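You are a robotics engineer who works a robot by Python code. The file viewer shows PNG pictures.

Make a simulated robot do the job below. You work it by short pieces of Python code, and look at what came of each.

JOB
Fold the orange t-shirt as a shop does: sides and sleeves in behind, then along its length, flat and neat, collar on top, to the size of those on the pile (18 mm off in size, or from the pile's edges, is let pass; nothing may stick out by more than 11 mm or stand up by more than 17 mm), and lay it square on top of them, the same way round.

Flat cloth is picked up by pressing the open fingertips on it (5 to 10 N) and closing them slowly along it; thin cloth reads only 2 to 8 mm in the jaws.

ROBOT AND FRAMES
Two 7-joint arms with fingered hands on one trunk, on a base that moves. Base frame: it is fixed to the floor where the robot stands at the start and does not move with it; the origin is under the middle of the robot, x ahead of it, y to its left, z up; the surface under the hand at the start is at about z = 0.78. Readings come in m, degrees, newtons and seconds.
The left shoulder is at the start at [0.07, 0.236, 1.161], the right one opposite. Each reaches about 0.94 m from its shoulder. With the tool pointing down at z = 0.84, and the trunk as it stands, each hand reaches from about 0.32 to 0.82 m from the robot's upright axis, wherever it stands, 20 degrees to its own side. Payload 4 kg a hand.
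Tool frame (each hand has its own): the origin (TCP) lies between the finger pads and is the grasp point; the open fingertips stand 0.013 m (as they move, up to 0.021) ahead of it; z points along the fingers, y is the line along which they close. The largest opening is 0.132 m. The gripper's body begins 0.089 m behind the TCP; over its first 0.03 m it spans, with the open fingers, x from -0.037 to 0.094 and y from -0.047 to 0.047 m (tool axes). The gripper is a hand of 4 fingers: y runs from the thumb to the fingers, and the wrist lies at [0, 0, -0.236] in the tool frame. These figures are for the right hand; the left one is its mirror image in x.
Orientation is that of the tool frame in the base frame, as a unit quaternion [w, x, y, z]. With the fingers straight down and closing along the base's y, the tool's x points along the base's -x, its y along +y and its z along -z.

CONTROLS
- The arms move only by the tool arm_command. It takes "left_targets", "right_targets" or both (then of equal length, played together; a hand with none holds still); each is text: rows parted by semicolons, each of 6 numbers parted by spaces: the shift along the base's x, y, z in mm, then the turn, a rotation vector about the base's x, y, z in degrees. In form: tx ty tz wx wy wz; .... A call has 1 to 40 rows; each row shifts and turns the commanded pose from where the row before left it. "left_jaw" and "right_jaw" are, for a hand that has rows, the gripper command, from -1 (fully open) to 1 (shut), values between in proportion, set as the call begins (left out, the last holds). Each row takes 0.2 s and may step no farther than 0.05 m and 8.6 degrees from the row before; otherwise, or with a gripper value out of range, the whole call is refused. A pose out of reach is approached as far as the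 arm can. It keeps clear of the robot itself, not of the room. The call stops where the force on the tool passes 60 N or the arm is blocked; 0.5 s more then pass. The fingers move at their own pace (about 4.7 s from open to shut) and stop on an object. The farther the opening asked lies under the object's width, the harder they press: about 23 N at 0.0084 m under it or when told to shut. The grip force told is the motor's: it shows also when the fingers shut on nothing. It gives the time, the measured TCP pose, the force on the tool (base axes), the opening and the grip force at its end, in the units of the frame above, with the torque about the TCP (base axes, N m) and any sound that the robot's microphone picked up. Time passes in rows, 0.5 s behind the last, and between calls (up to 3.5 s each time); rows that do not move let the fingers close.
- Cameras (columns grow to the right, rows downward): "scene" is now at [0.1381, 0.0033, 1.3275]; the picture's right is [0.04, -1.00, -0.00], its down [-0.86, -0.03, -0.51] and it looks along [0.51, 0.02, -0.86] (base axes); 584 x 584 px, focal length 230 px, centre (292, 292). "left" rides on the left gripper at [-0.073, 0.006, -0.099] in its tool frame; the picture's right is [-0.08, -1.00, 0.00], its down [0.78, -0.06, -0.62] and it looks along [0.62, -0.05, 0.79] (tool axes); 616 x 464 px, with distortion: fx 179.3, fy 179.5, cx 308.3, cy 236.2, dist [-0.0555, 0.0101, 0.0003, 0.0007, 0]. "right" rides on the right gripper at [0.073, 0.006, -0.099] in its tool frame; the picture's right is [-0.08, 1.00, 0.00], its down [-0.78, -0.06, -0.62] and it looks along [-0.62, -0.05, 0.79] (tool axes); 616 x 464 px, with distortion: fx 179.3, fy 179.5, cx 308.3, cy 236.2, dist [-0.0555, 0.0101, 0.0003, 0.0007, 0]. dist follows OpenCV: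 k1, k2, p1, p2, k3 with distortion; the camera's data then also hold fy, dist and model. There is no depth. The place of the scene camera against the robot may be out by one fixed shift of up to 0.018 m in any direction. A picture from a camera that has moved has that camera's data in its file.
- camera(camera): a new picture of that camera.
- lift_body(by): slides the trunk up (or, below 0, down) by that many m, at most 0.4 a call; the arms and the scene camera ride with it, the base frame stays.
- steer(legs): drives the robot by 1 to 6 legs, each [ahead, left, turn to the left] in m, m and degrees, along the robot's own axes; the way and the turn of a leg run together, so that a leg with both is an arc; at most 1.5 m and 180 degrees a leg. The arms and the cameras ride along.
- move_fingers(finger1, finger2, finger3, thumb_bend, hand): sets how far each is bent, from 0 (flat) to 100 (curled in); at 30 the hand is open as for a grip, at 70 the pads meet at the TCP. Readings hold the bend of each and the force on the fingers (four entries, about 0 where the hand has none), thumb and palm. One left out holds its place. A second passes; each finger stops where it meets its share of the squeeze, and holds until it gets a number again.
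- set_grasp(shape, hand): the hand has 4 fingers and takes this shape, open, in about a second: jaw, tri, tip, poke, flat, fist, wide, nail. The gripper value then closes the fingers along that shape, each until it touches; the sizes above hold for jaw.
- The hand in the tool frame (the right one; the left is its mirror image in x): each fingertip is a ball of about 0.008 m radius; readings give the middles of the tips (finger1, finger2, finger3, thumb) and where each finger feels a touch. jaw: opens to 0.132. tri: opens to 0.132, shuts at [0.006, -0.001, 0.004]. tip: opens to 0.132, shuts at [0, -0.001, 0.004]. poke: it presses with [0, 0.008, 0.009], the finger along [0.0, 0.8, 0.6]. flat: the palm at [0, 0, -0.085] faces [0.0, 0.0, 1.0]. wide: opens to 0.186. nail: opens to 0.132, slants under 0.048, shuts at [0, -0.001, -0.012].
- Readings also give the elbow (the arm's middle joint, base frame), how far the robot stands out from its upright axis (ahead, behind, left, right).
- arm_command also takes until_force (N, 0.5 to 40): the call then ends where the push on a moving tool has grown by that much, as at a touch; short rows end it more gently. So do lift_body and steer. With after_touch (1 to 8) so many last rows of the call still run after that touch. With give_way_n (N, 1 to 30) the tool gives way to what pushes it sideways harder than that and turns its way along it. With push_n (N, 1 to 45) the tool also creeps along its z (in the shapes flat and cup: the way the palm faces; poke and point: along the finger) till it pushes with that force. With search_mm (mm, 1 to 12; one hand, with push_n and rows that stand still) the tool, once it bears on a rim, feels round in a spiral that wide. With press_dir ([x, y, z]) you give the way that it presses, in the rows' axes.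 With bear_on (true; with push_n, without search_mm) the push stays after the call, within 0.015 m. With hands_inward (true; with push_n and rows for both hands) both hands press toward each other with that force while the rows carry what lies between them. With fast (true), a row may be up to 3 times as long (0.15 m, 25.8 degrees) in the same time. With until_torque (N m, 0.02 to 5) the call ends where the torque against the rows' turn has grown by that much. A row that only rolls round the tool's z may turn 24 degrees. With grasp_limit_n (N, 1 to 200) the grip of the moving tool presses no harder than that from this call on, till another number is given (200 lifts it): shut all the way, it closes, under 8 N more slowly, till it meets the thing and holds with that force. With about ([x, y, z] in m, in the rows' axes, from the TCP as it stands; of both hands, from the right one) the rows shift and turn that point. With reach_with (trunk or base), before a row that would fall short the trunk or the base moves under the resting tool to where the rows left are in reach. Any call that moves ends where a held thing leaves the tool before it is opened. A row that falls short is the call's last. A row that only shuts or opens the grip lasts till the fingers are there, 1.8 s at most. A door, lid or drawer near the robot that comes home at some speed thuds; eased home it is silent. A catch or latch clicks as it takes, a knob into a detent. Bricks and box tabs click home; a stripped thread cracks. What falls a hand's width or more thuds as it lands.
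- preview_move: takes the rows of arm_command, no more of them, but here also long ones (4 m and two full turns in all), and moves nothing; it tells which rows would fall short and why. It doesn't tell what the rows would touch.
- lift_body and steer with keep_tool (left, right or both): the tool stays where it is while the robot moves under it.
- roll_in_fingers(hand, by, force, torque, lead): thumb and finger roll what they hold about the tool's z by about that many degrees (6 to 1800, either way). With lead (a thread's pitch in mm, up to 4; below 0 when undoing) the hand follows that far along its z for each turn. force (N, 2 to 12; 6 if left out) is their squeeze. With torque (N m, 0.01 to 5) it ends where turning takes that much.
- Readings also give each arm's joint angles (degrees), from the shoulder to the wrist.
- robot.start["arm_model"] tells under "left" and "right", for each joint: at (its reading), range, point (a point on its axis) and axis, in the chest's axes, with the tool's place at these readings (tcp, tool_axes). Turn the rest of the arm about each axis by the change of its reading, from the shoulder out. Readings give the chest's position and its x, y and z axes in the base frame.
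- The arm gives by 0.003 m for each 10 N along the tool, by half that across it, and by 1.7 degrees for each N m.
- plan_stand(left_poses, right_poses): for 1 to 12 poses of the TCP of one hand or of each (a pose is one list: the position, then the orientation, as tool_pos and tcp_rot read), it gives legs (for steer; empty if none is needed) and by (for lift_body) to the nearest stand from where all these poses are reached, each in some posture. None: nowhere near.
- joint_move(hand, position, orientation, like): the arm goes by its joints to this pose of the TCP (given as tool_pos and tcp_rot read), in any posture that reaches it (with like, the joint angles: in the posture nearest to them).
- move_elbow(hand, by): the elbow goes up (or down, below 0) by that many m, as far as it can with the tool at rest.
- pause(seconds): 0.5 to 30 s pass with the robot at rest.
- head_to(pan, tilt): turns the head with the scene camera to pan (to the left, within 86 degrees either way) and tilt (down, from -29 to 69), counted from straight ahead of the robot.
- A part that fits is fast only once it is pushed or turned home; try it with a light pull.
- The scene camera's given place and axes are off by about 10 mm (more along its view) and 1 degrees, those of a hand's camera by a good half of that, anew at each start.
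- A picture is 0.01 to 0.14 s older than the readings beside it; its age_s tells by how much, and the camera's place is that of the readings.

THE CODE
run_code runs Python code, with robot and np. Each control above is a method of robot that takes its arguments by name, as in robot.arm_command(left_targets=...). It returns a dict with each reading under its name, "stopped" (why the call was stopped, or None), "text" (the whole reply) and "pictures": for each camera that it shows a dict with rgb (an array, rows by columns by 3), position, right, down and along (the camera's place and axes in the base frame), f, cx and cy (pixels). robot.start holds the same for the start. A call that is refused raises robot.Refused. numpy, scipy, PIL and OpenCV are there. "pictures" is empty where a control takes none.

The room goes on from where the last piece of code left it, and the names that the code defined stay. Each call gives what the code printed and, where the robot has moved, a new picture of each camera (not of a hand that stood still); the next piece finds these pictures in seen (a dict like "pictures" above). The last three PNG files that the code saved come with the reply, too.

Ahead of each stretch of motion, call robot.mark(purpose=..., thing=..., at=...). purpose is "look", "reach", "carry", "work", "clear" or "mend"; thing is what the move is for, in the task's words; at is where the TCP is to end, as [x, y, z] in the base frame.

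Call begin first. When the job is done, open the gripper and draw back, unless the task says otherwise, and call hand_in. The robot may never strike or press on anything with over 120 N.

Request:
begin()

```text
The code runs in /workdir/runs/start0.
time: 0.0
left_tool_pos: [0.4509, 0.1821, 1.0433]
left_tcp_rot: [0.003, -0.001, 1.0, -0.003]
left_force: [0.0, 0.0, 0.0]
left_wrist_torque: [0.0, 0.0, 0.0]
left_gripper_width: 0.132
left_finger_force: 0.0
left_shape: jaw
left_bend: [30.0, 30.0, 30.0, 30.0]
left_finger forces: [0.0, 0.0, 0.0, 0.0, 0.0, 0.1]
left_fingertips: [[-0.0234, 0.0736, 0.0048], [0.0, 0.0739, 0.0052], [0.0229, 0.0749, 0.0052], [-0.0003, -0.0757, 0.0038]]
left_joint angles: [145.5, 34.3, -124.9, 118.4, -68.9, 38.3, -102.4]
left_elbow: [0.2559, 0.41, 1.4001]
right_tool_pos: [0.4339, -0.2104, 1.0711]
right_tcp_rot: [-0.003, -0.003, 1.0, -0.001]
right_force: [0.0, 0.0, 0.0]
right_wrist_torque: [0.0, 0.0, 0.0]
right_gripper_width: 0.132
right_finger_force: 0.1
right_shape: jaw
right_bend: [30.0, 30.0, 30.0, 30.0]
right_finger forces: [0.1, 0.0, 0.1, 0.0, 0.0, 0.1]
right_fingertips: [[0.0222, 0.0739, 0.0042], [0.0006, 0.0741, 0.0049], [-0.0229, 0.074, 0.005], [0.0002, -0.0749, 0.0042]]
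right_joint angles: [151.7, 37.2, -127.4, 119.5, -72.1, 42.8, 72.6]
right_elbow: [0.2249, -0.4251, 1.4089]
trunk travel left (down, up): [-0.641, 0.299]
robot x, y, heading: [0.0027, 0.0013, -0.1]
stands out: [0.55, 0.29, 0.49, 0.5]
chest position: [0.0033, -0.0001, 1.1615]
chest axes: [[1.0, 0.0, -0.0029], [0.0, 1.0, 0.0001], [0.0029, -0.0001, 1.0]]
head pan, tilt: [2.3, 59.3]
at 0 s; pictures: scene, right, left
```

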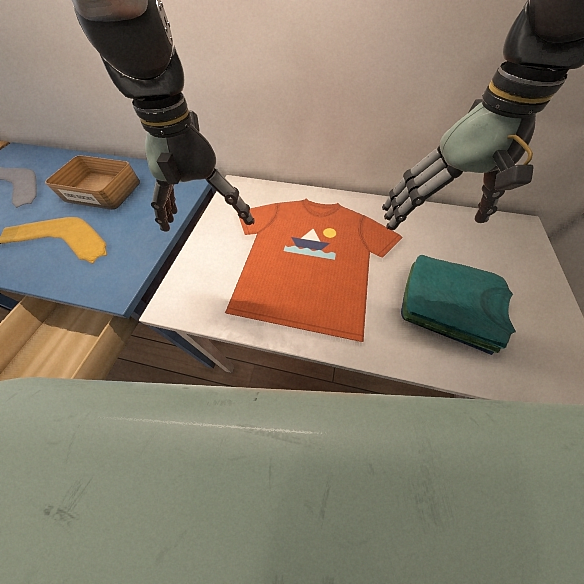

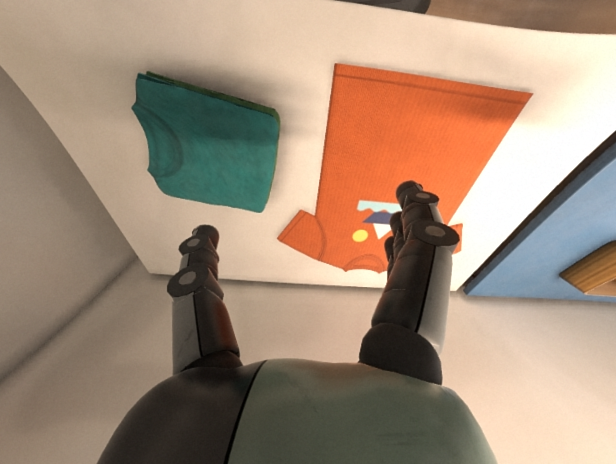

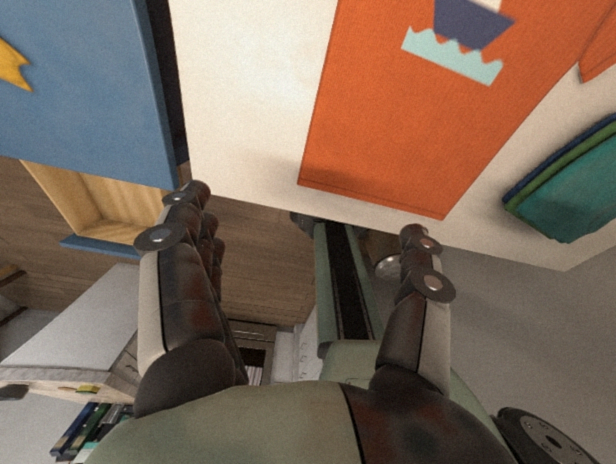

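```python
import numpy as np, cv2, json
from PIL import Image
S=robot.start
print(S.keys())
P=S['pictures']
for k,v in P.items():
    print(k,{a:(b if a!='rgb' else b.shape) for a,b in v.items()})
im=Image.fromarray(P['scene']['rgb'])
im.crop((200,170,560,390)).resize((1440,880),Image.LANCZOS).save('s0.png')
Image.fromarray(P['right']['rgb']).crop((100,30,560,310)).resize((1380,840),Image.LANCZOS).save('r0.png')
print(S['arm_model'])
print([m for m in dir(robot) if not m.startswith('_')])
```

```text
dict_keys(['stopped', 'text', 'time', 'left_tool_pos', 'left_tcp_rot', 'left_force', 'left_wrist_torque', 'left_gripper_width', 'left_finger_force', 'left_shape', 'left_bend', 'left_finger forces', 'left_fingertips', 'left_joint angles', 'left_elbow', 'right_tool_pos', 'right_tcp_rot', 'right_force', 'right_wrist_torque', 'right_gripper_width', 'right_finger_force', 'right_shape', 'right_bend', 'right_finger forces', 'right_fingertips', 'right_joint angles', 'right_elbow', 'trunk travel left (down, up)', 'robot x, y, heading', 'stands out', 'chest position', 'chest axes', 'head pan, tilt', 'pictures', 'arm_model'])
scene {'position': array([0.1381, 0.0033, 1.3275]), 'right': array([ 4.010e-02, -9.992e-01, -2.000e-04]), 'down': array([-0.8611, -0.0344, -0.5073]), 'along': array([ 0.5069,  0.0205, -0.8618]), 'f': 230.3, 'cx': 292.0, 'cy': 292.0, 'age_s': 0.044, 'rgb': (584, 584, 3)}
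right {'position': array([ 0.3616, -0.2049,  1.1699]), 'right': array([ 0.0698,  0.9975, -0.0035]), 'down': array([ 0.7894, -0.0531,  0.6115]), 'along': array([ 0.6098, -0.0455, -0.7912]), 'f': 179.3, 'cx': 308.3, 'cy': 236.2, 'fy': 179.5, 'dist': array([-0.0555,  0.0101,  0.0003,  0.0007,  0.    ]), 'model': 'radial', 'age_s': 0.026, 'rgb': (464, 616, 3)}
left {'position': array([0.523 , 0.1889, 1.1415]), 'right': array([ 0.0793, -0.9968,  0.0082]), 'down': array([-0.7876, -0.0576,  0.6134]), 'along': array([-0.611 , -0.055 , -0.7897]), 'f': 179.3, 'cx': 308.3, 'cy': 236.2, 'fy': 179.5, 'dist': array([-0.0555,  0.0101,  0.0003,  0.0007,  0.    ]), 'model': 'radial', 'age_s': 0.021, 'rgb': (464, 616, 3)}
{'left': {'at': [145.47, 34.31, -124.91, 118.41, -68.89, 38.34, -102.41], 'range': [[-66.0, 170.0], [-23.0, 147.0], [-147.0, 147.0], [2.0, 144.0], [-84.0, 84.0], [-115.0, 115.0], [-172.0, 172.0]], 'point': [[0.0666, 0.1623, 0.0005], [0.0666, 0.2356, 0.0005], [0.1152, 0.2943, 0.0715], [0.2516, 0.4101, 0.2391], [0.394, 0.1735, 0.1824], [0.4421, 0.1837, 0.1213], [0.4427, 0.1834, 0.0663]], 'axis': [[0.0, -1.0, 0.0001], [-0.8255, 0.0, 0.5644], [-0.4662, -0.5637, -0.6818], [0.4949, 0.4726, -0.7292], [-0.759, -0.1735, -0.6276], [-0.2165, 0.9762, -0.0081], [-0.0109, 0.0058, 0.9999]], 'slides': [False, False, False, False, False, False, False], 'tcp': [0.4447, 0.1823, -0.115], 'tool_axes': [[-0.9999, -0.0017, -0.0109], [-0.0017, 1.0, -0.0059], [0.0109, -0.0058, -0.9999]]}, 'right': {'at': [151.71, 37.16, -127.4, 119.53, -72.07, 42.79, 72.6], 'range': [[-66.0, 170.0], [-23.0, 147.0], [-147.0, 147.0], [2.0, 144.0], [-84.0, 84.0], [-115.0, 115.0], [-172.0, 172.0]], 'point': [[0.0666, -0.1622, 0.0005], [0.0666, -0.2354, 0.0005], [0.1057, -0.2984, 0.0737], [0.221, -0.4254, 0.249], [0.3769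, -0.1943, 0.2066], [0.4279, -0.21, 0.149], [0.4278, -0.21, 0.094]], 'axis': [[0.0, -1.0, 0.0001], [0.882, 0.0, -0.4713], [0.3756, -0.604, 0.7029], [-0.5278, 0.4841, 0.6979], [0.7023, -0.2135, 0.6791], [0.2921, 0.9564, -0.0014], [-0.0006, -0.0012, -1.0]], 'slides': [False, False, False, False, False, False, False], 'tcp': [0.4277, -0.2102, -0.0874], 'tool_axes': [[-1.0, -0.0073, 0.0006], [-0.0073, 1.0, -0.0012], [-0.0006, -0.0012, -1.0]]}}
['Refused', 'start']
at 0 s; pictures: s0.png, r0.png
```

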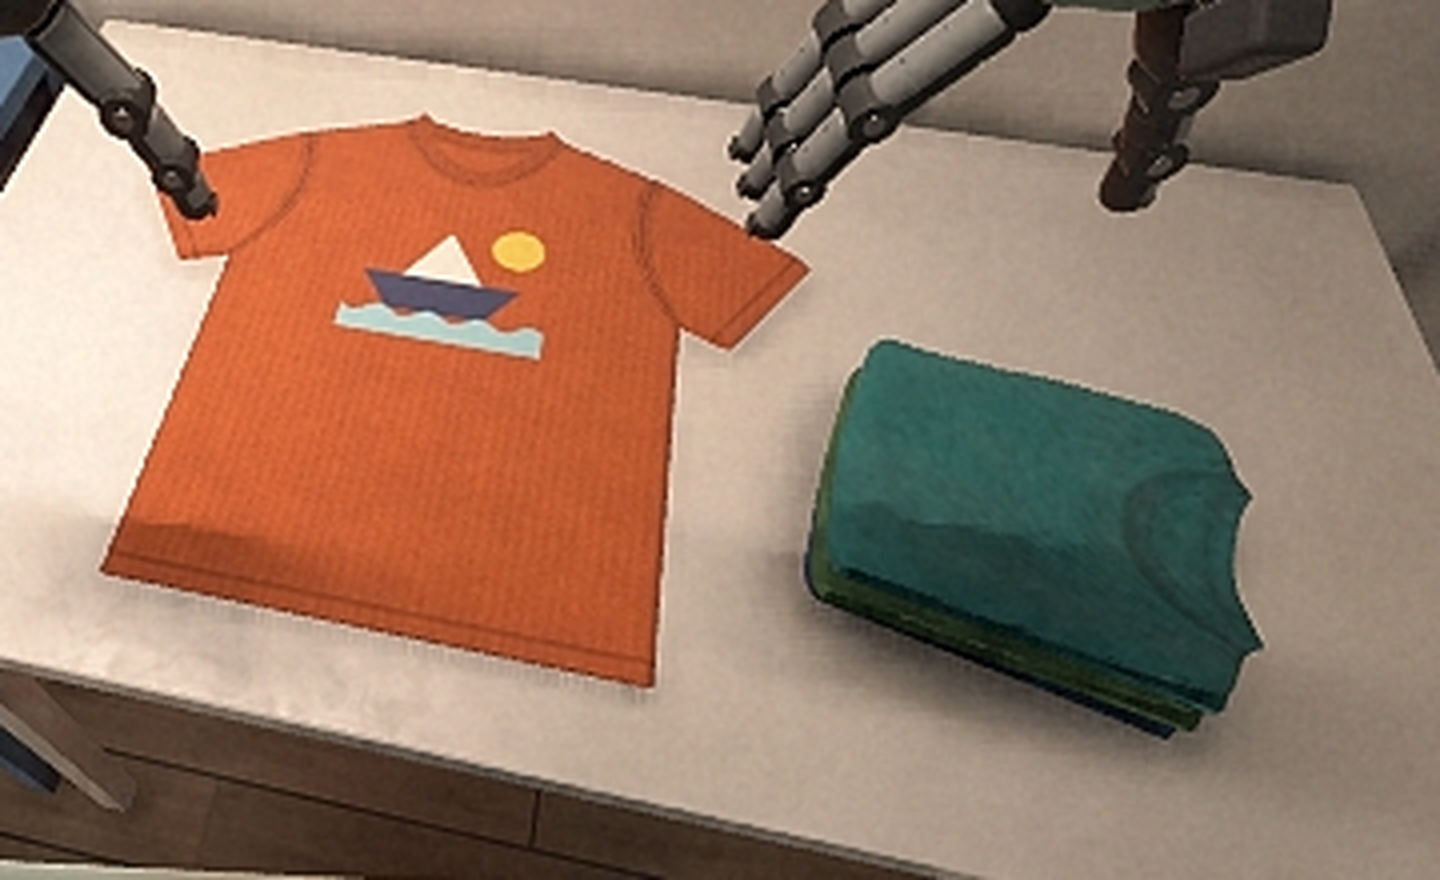

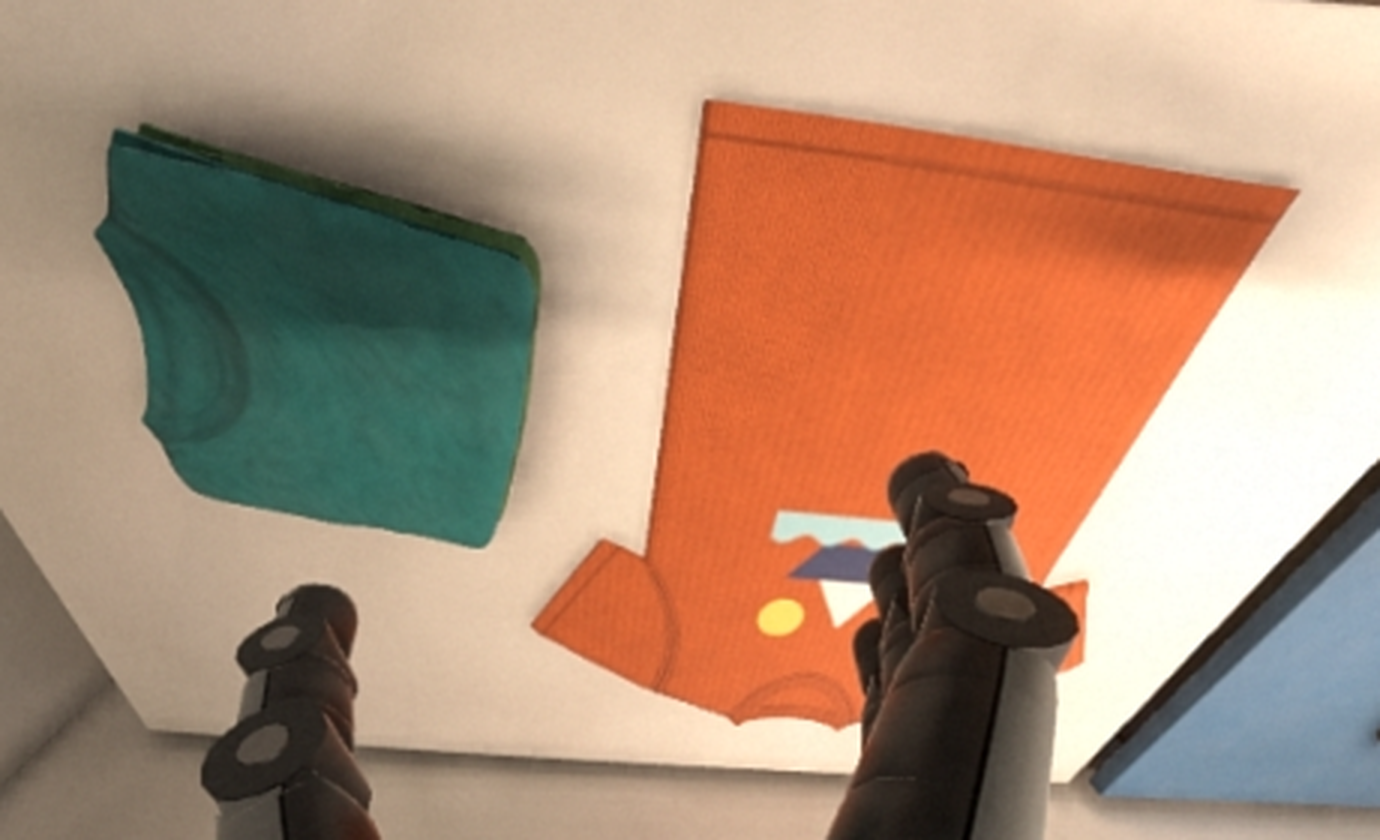

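```python
def proj(c,X):
    X=np.asarray(X,float); d=X-np.array(c['position'])
    x=d@np.array(c['right']); y=d@np.array(c['down']); z=d@np.array(c['along'])
    zz=np.where(z>1e-4,z,np.nan)
    x=x/zz;y=y/zz
    if 'dist' in c and c['dist'] is not None:
        k1,k2,p1,p2,k3=c['dist']; r2=x*x+y*y
        f=1+k1*r2+k2*r2*r2+k3*r2**3
        x,y=x*f+2*p1*x*y+p2*(r2+2*x*x), y*f+p1*(r2+2*y*y)+2*p2*x*y
    return np.stack([c['f']*x+c['cx'],c.get('fy',c['f'])*y+c['cy']],-1)
def ray(c,u,v):
    if 'dist' in c and c['dist'] is not None:
        K=np.array([[c['f'],0,c['cx']],[0,c.get('fy',c['f']),c['cy']],[0,0,1]])
        x,y=cv2.undistortPointsIter(np.array([[[u,v]]],float),K,np.array(c['dist']),None,None,(3,100,1e-9))[0,0]
    else: x=(u-c['cx'])/c['f']; y=(v-c['cy'])/c['f']
    d=x*np.array(c['right'])+y*np.array(c['down'])+np.array(c['along'])
    return np.array(c['position']),d/np.linalg.norm(d)
def onz(c,u,v,z=0.78):
    o,d=ray(c,u,v); return o+d*(z-o[2])/d[2]
def tri(obs):
    A=np.zeros((3,3));b=np.zeros(3)
    for c,u,v in obs:
        o,d=ray(c,u,v);M=np.eye(3)-np.outer(d,d);A+=M;b+=M@o
    X=np.linalg.solve(A,b)
    return X,[np.round(proj(c,X)-[u,v],1) for c,u,v in obs]
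def ortho(c,z=0.78,xr=(0.2,0.9),yr=(-0.65,0.45),s=1200,grid=True,name=None):
    W=int((yr[1]-yr[0])*s);H=int((xr[1]-xr[0])*s)
    yy=yr[1]-(np.arange(W)+.5)/s; xx=xr[1]-(np.arange(H)+.5)/s
    X=np.stack([np.repeat(xx[:,None],W,1),np.repeat(yy[None],H,0),np.full((H,W),z)],-1)
    uv=np.nan_to_num(proj(c,X),nan=-10).astype(np.float32)
    o=cv2.remap(np.ascontiguousarray(c['rgb']),uv[...,0],uv[...,1],cv2.INTER_CUBIC)
    if grid:
        g=o.copy()
        for x in np.arange(np.ceil(xr[0]*20)/20,xr[1],0.05):
            r=int((xr[1]-x)*s);cv2.line(g,(0,r),(W,r),(0,255,255),1);cv2.putText(o,'%.2f'%x,(2,r-2),0,0.45,(0,0,255),1)
        for y in np.arange(np.ceil(yr[0]*20)/20,yr[1],0.05):
            q=int((yr[1]-y)*s);cv2.line(g,(q,0),(q,H),(0,255,255),1);cv2.putText(o,'%.2f'%y,(q+2,12),0,0.45,(0,0,255),1)
        o=cv2.addWeighted(o,0.75,g,0.25,0)
    if name: Image.fromarray(o).save(name)
    return o
for k in P: ortho(P[k],name='o_%s.png'%k)
```

```text
at 0 s; pictures: o_scene.png, o_right.png, o_left.png
```

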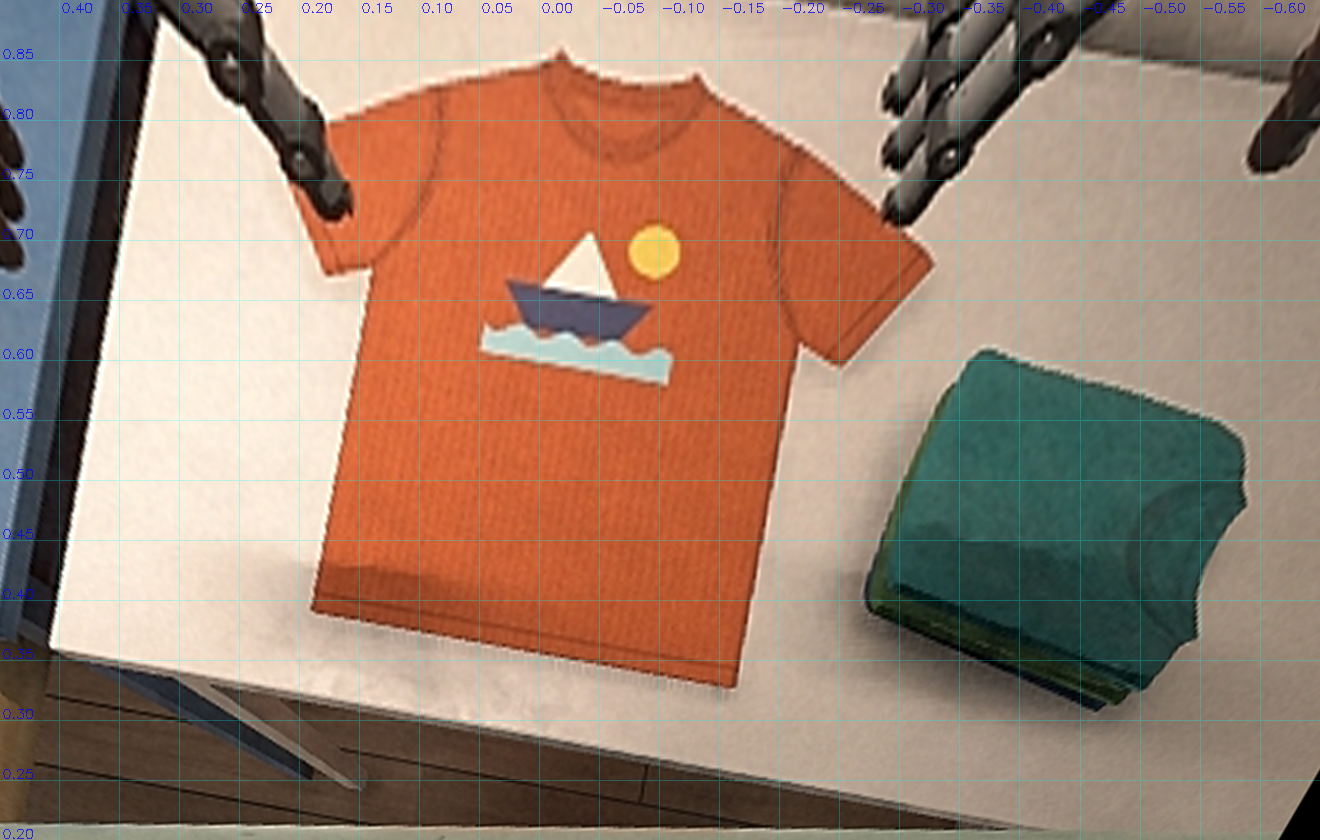

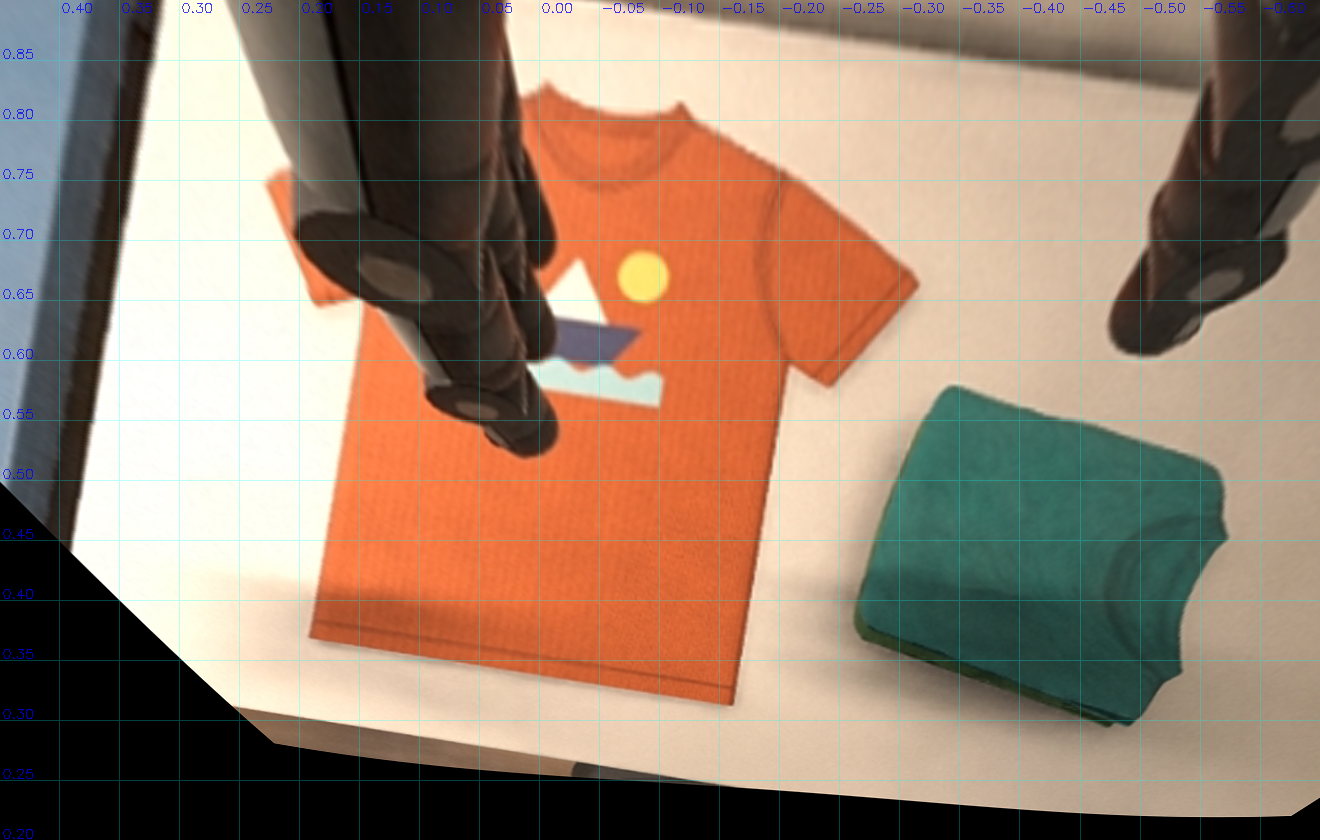

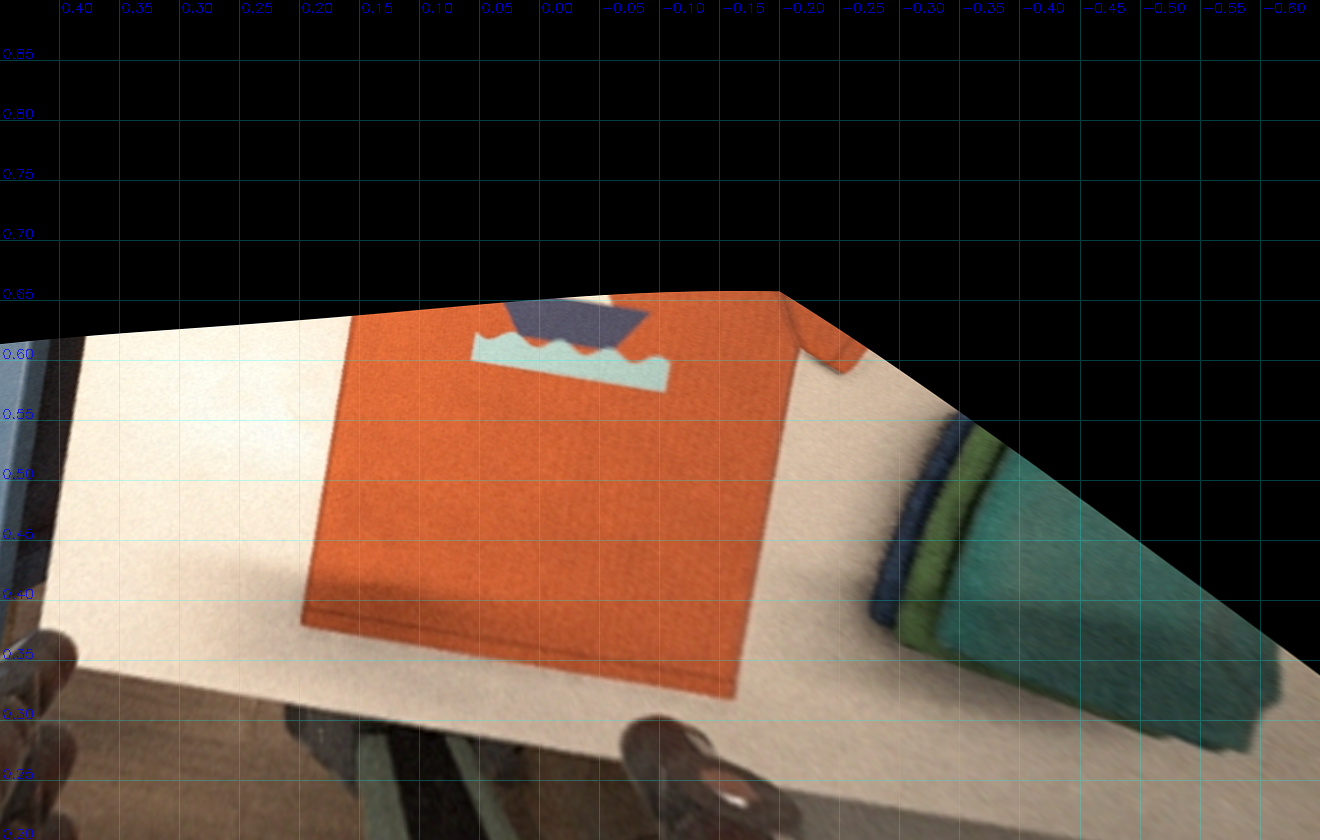

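```python
def snap(cam,n=4):
    acc=[];c=None
    for i in range(n):
        r=robot.camera(camera=cam); c=dict(r['pictures'][cam]); acc.append(c['rgb'].astype(float))
    c['rgb']=np.clip(np.mean(acc,0),0,255).astype(np.uint8); return c
P0={k:snap(k,5) for k in ['scene','right','left']}
for k in P0: print(k,P0[k]['position'],P0[k]['along'])
def crop(c,box,s,name,step=10,gamma=1.0):
    a=c['rgb'] if isinstance(c,dict) else c
    a=(255*(a/255.)**gamma).astype(np.uint8)
    im=np.array(Image.fromarray(a).crop(box).resize(((box[2]-box[0])*s,(box[3]-box[1])*s),Image.BICUBIC))
    if step:
        for u in range((box[0]//step+1)*step,box[2],step):
            q=int((u-box[0]+.5)*s);cv2.line(im,(q,0),(q,8),(0,0,255),1)
            if u%(2*step)==0: cv2.putText(im,str(u),(q-12,22),0,0.45,(0,0,255),1)
        for v in range((box[1]//step+1)*step,box[3],step):
            q=int((v-box[1]+.5)*s);cv2.line(im,(0,q),(8,q),(0,0,255),1)
            if v%(2*step)==0: cv2.putText(im,str(v),(10,q+4),0,0.45,(0,0,255),1)
    Image.fromarray(im).save(name)
crop(P0['scene'],(390,240,530,370),8,'a.png',gamma=0.7)
crop(P0['right'],(120,60,300,225),7,'b.png',gamma=0.7)
crop(P0['left'],(480,90,616,260),7,'c.png',gamma=0.6)
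```

```text
scene [0.1381 0.0033 1.3275] [ 0.5069  0.0205 -0.8618]
right [ 0.3616 -0.2049  1.1699] [ 0.6098 -0.0455 -0.7912]
left [0.523  0.1889 1.1415] [-0.611  -0.055  -0.7897]
at 0 s; pictures: a.png, b.png, c.png
```

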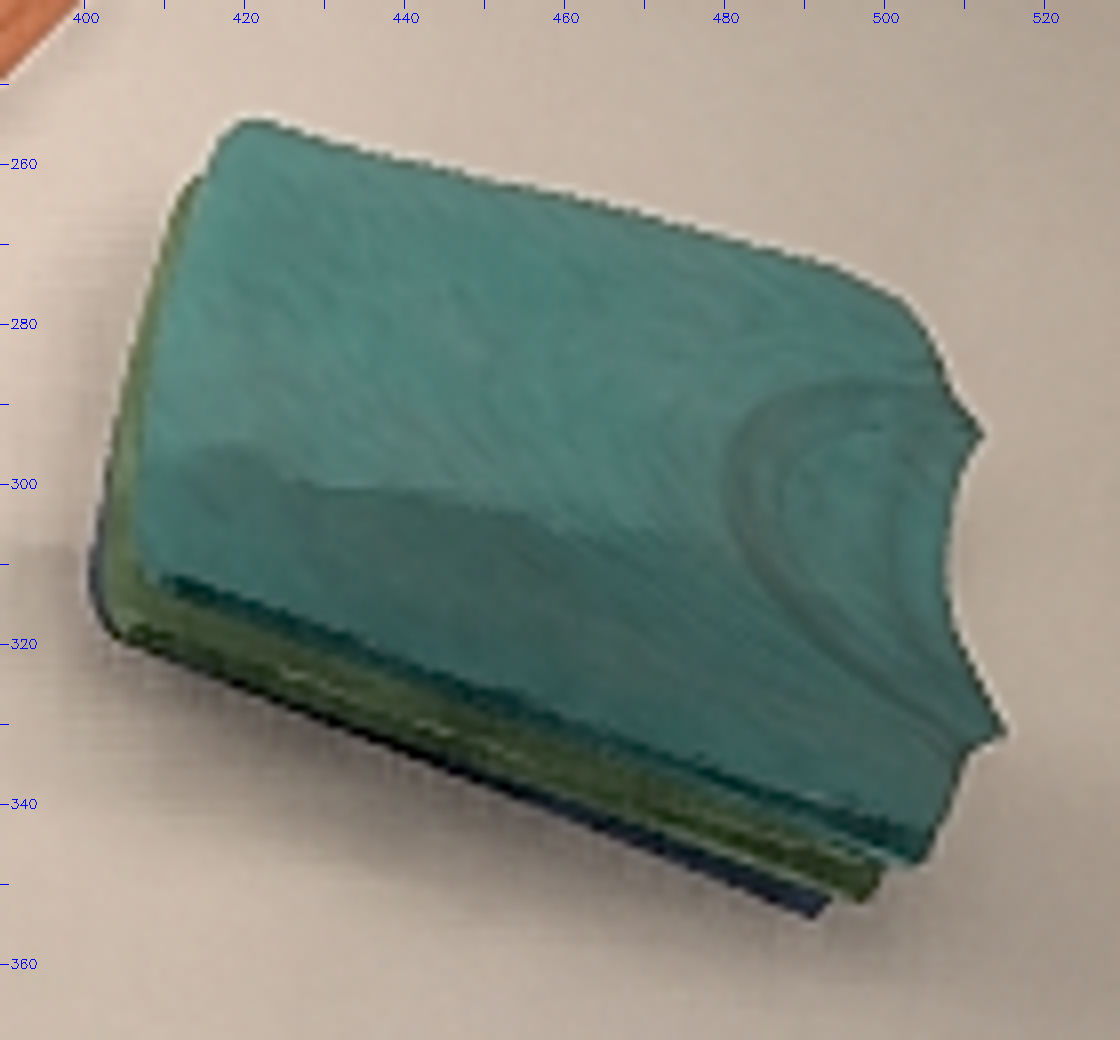

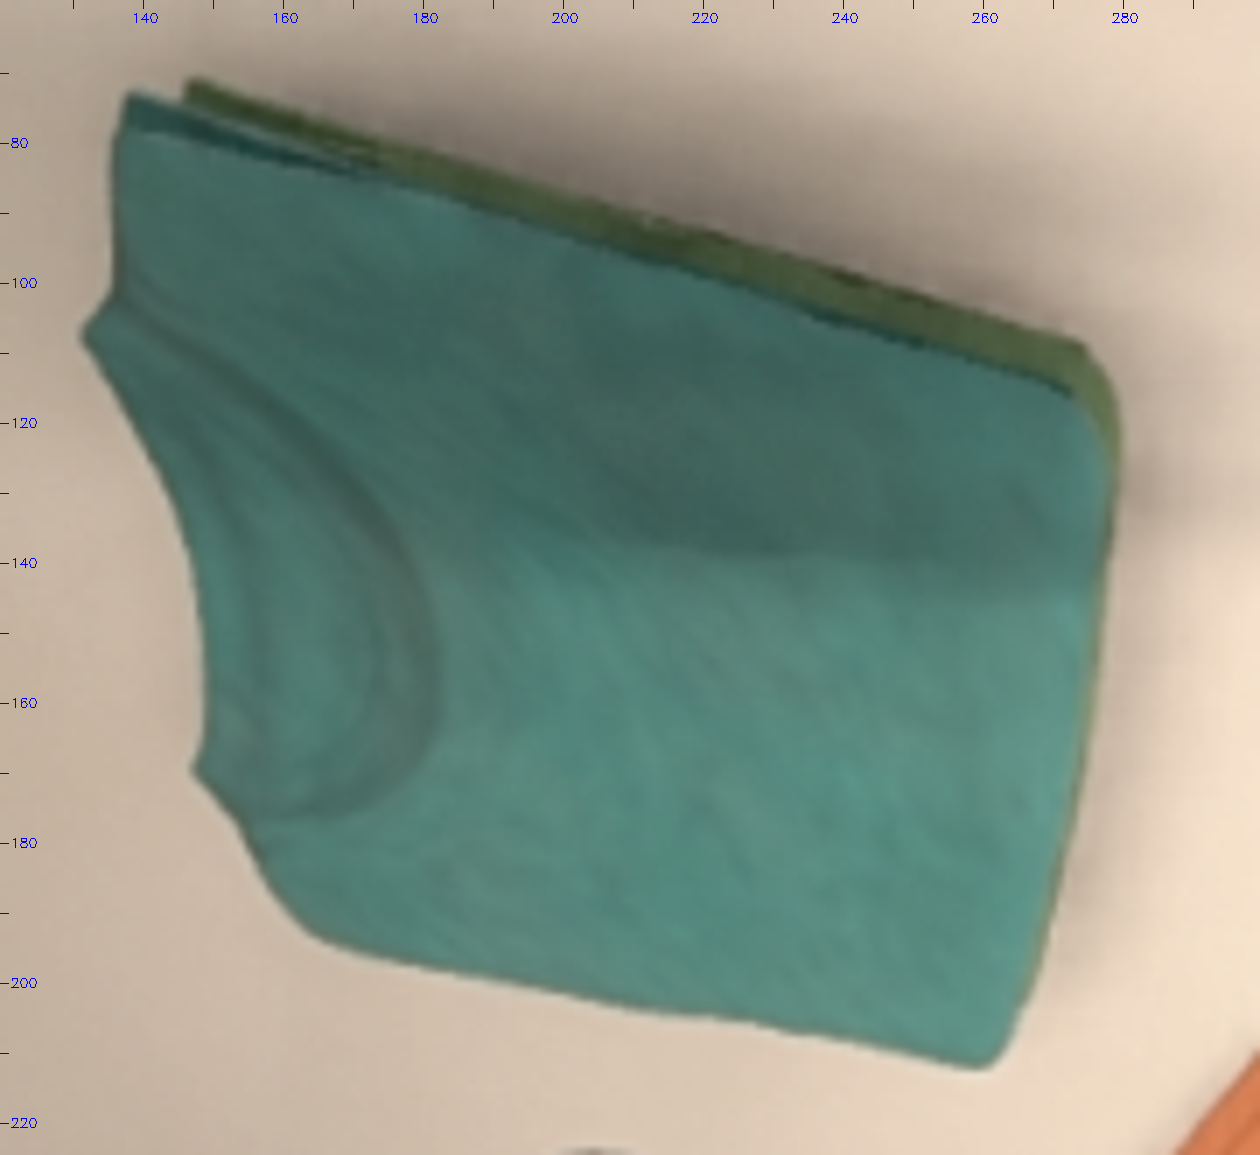

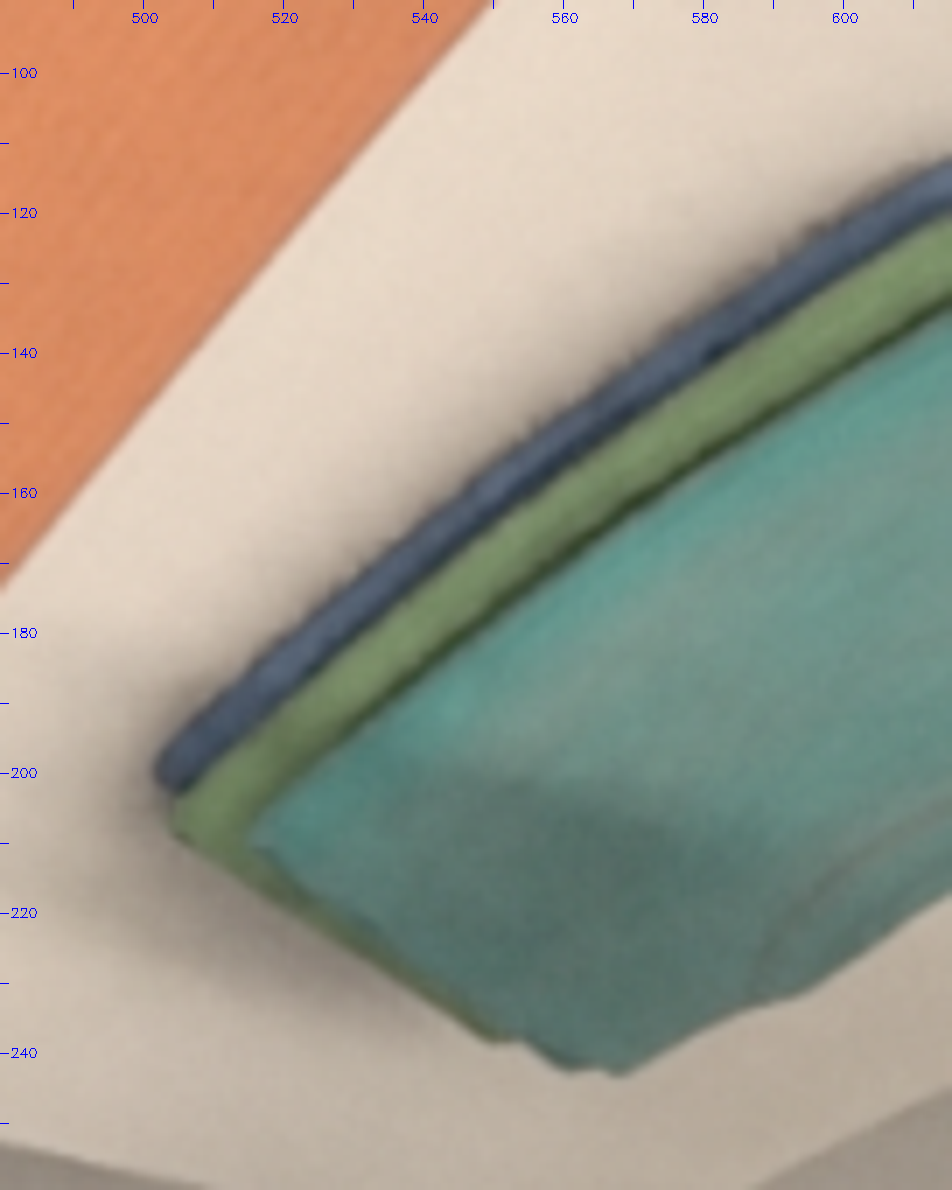

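```python
crop(P0['scene'],(130,165,420,350),5,'a.png')
crop(P0['right'],(260,50,550,300),5,'b.png')
crop(P0['left'],(170,0,616,280),3,'c.png')
```

```text
at 0 s; pictures: a.png, b.png, c.png
```

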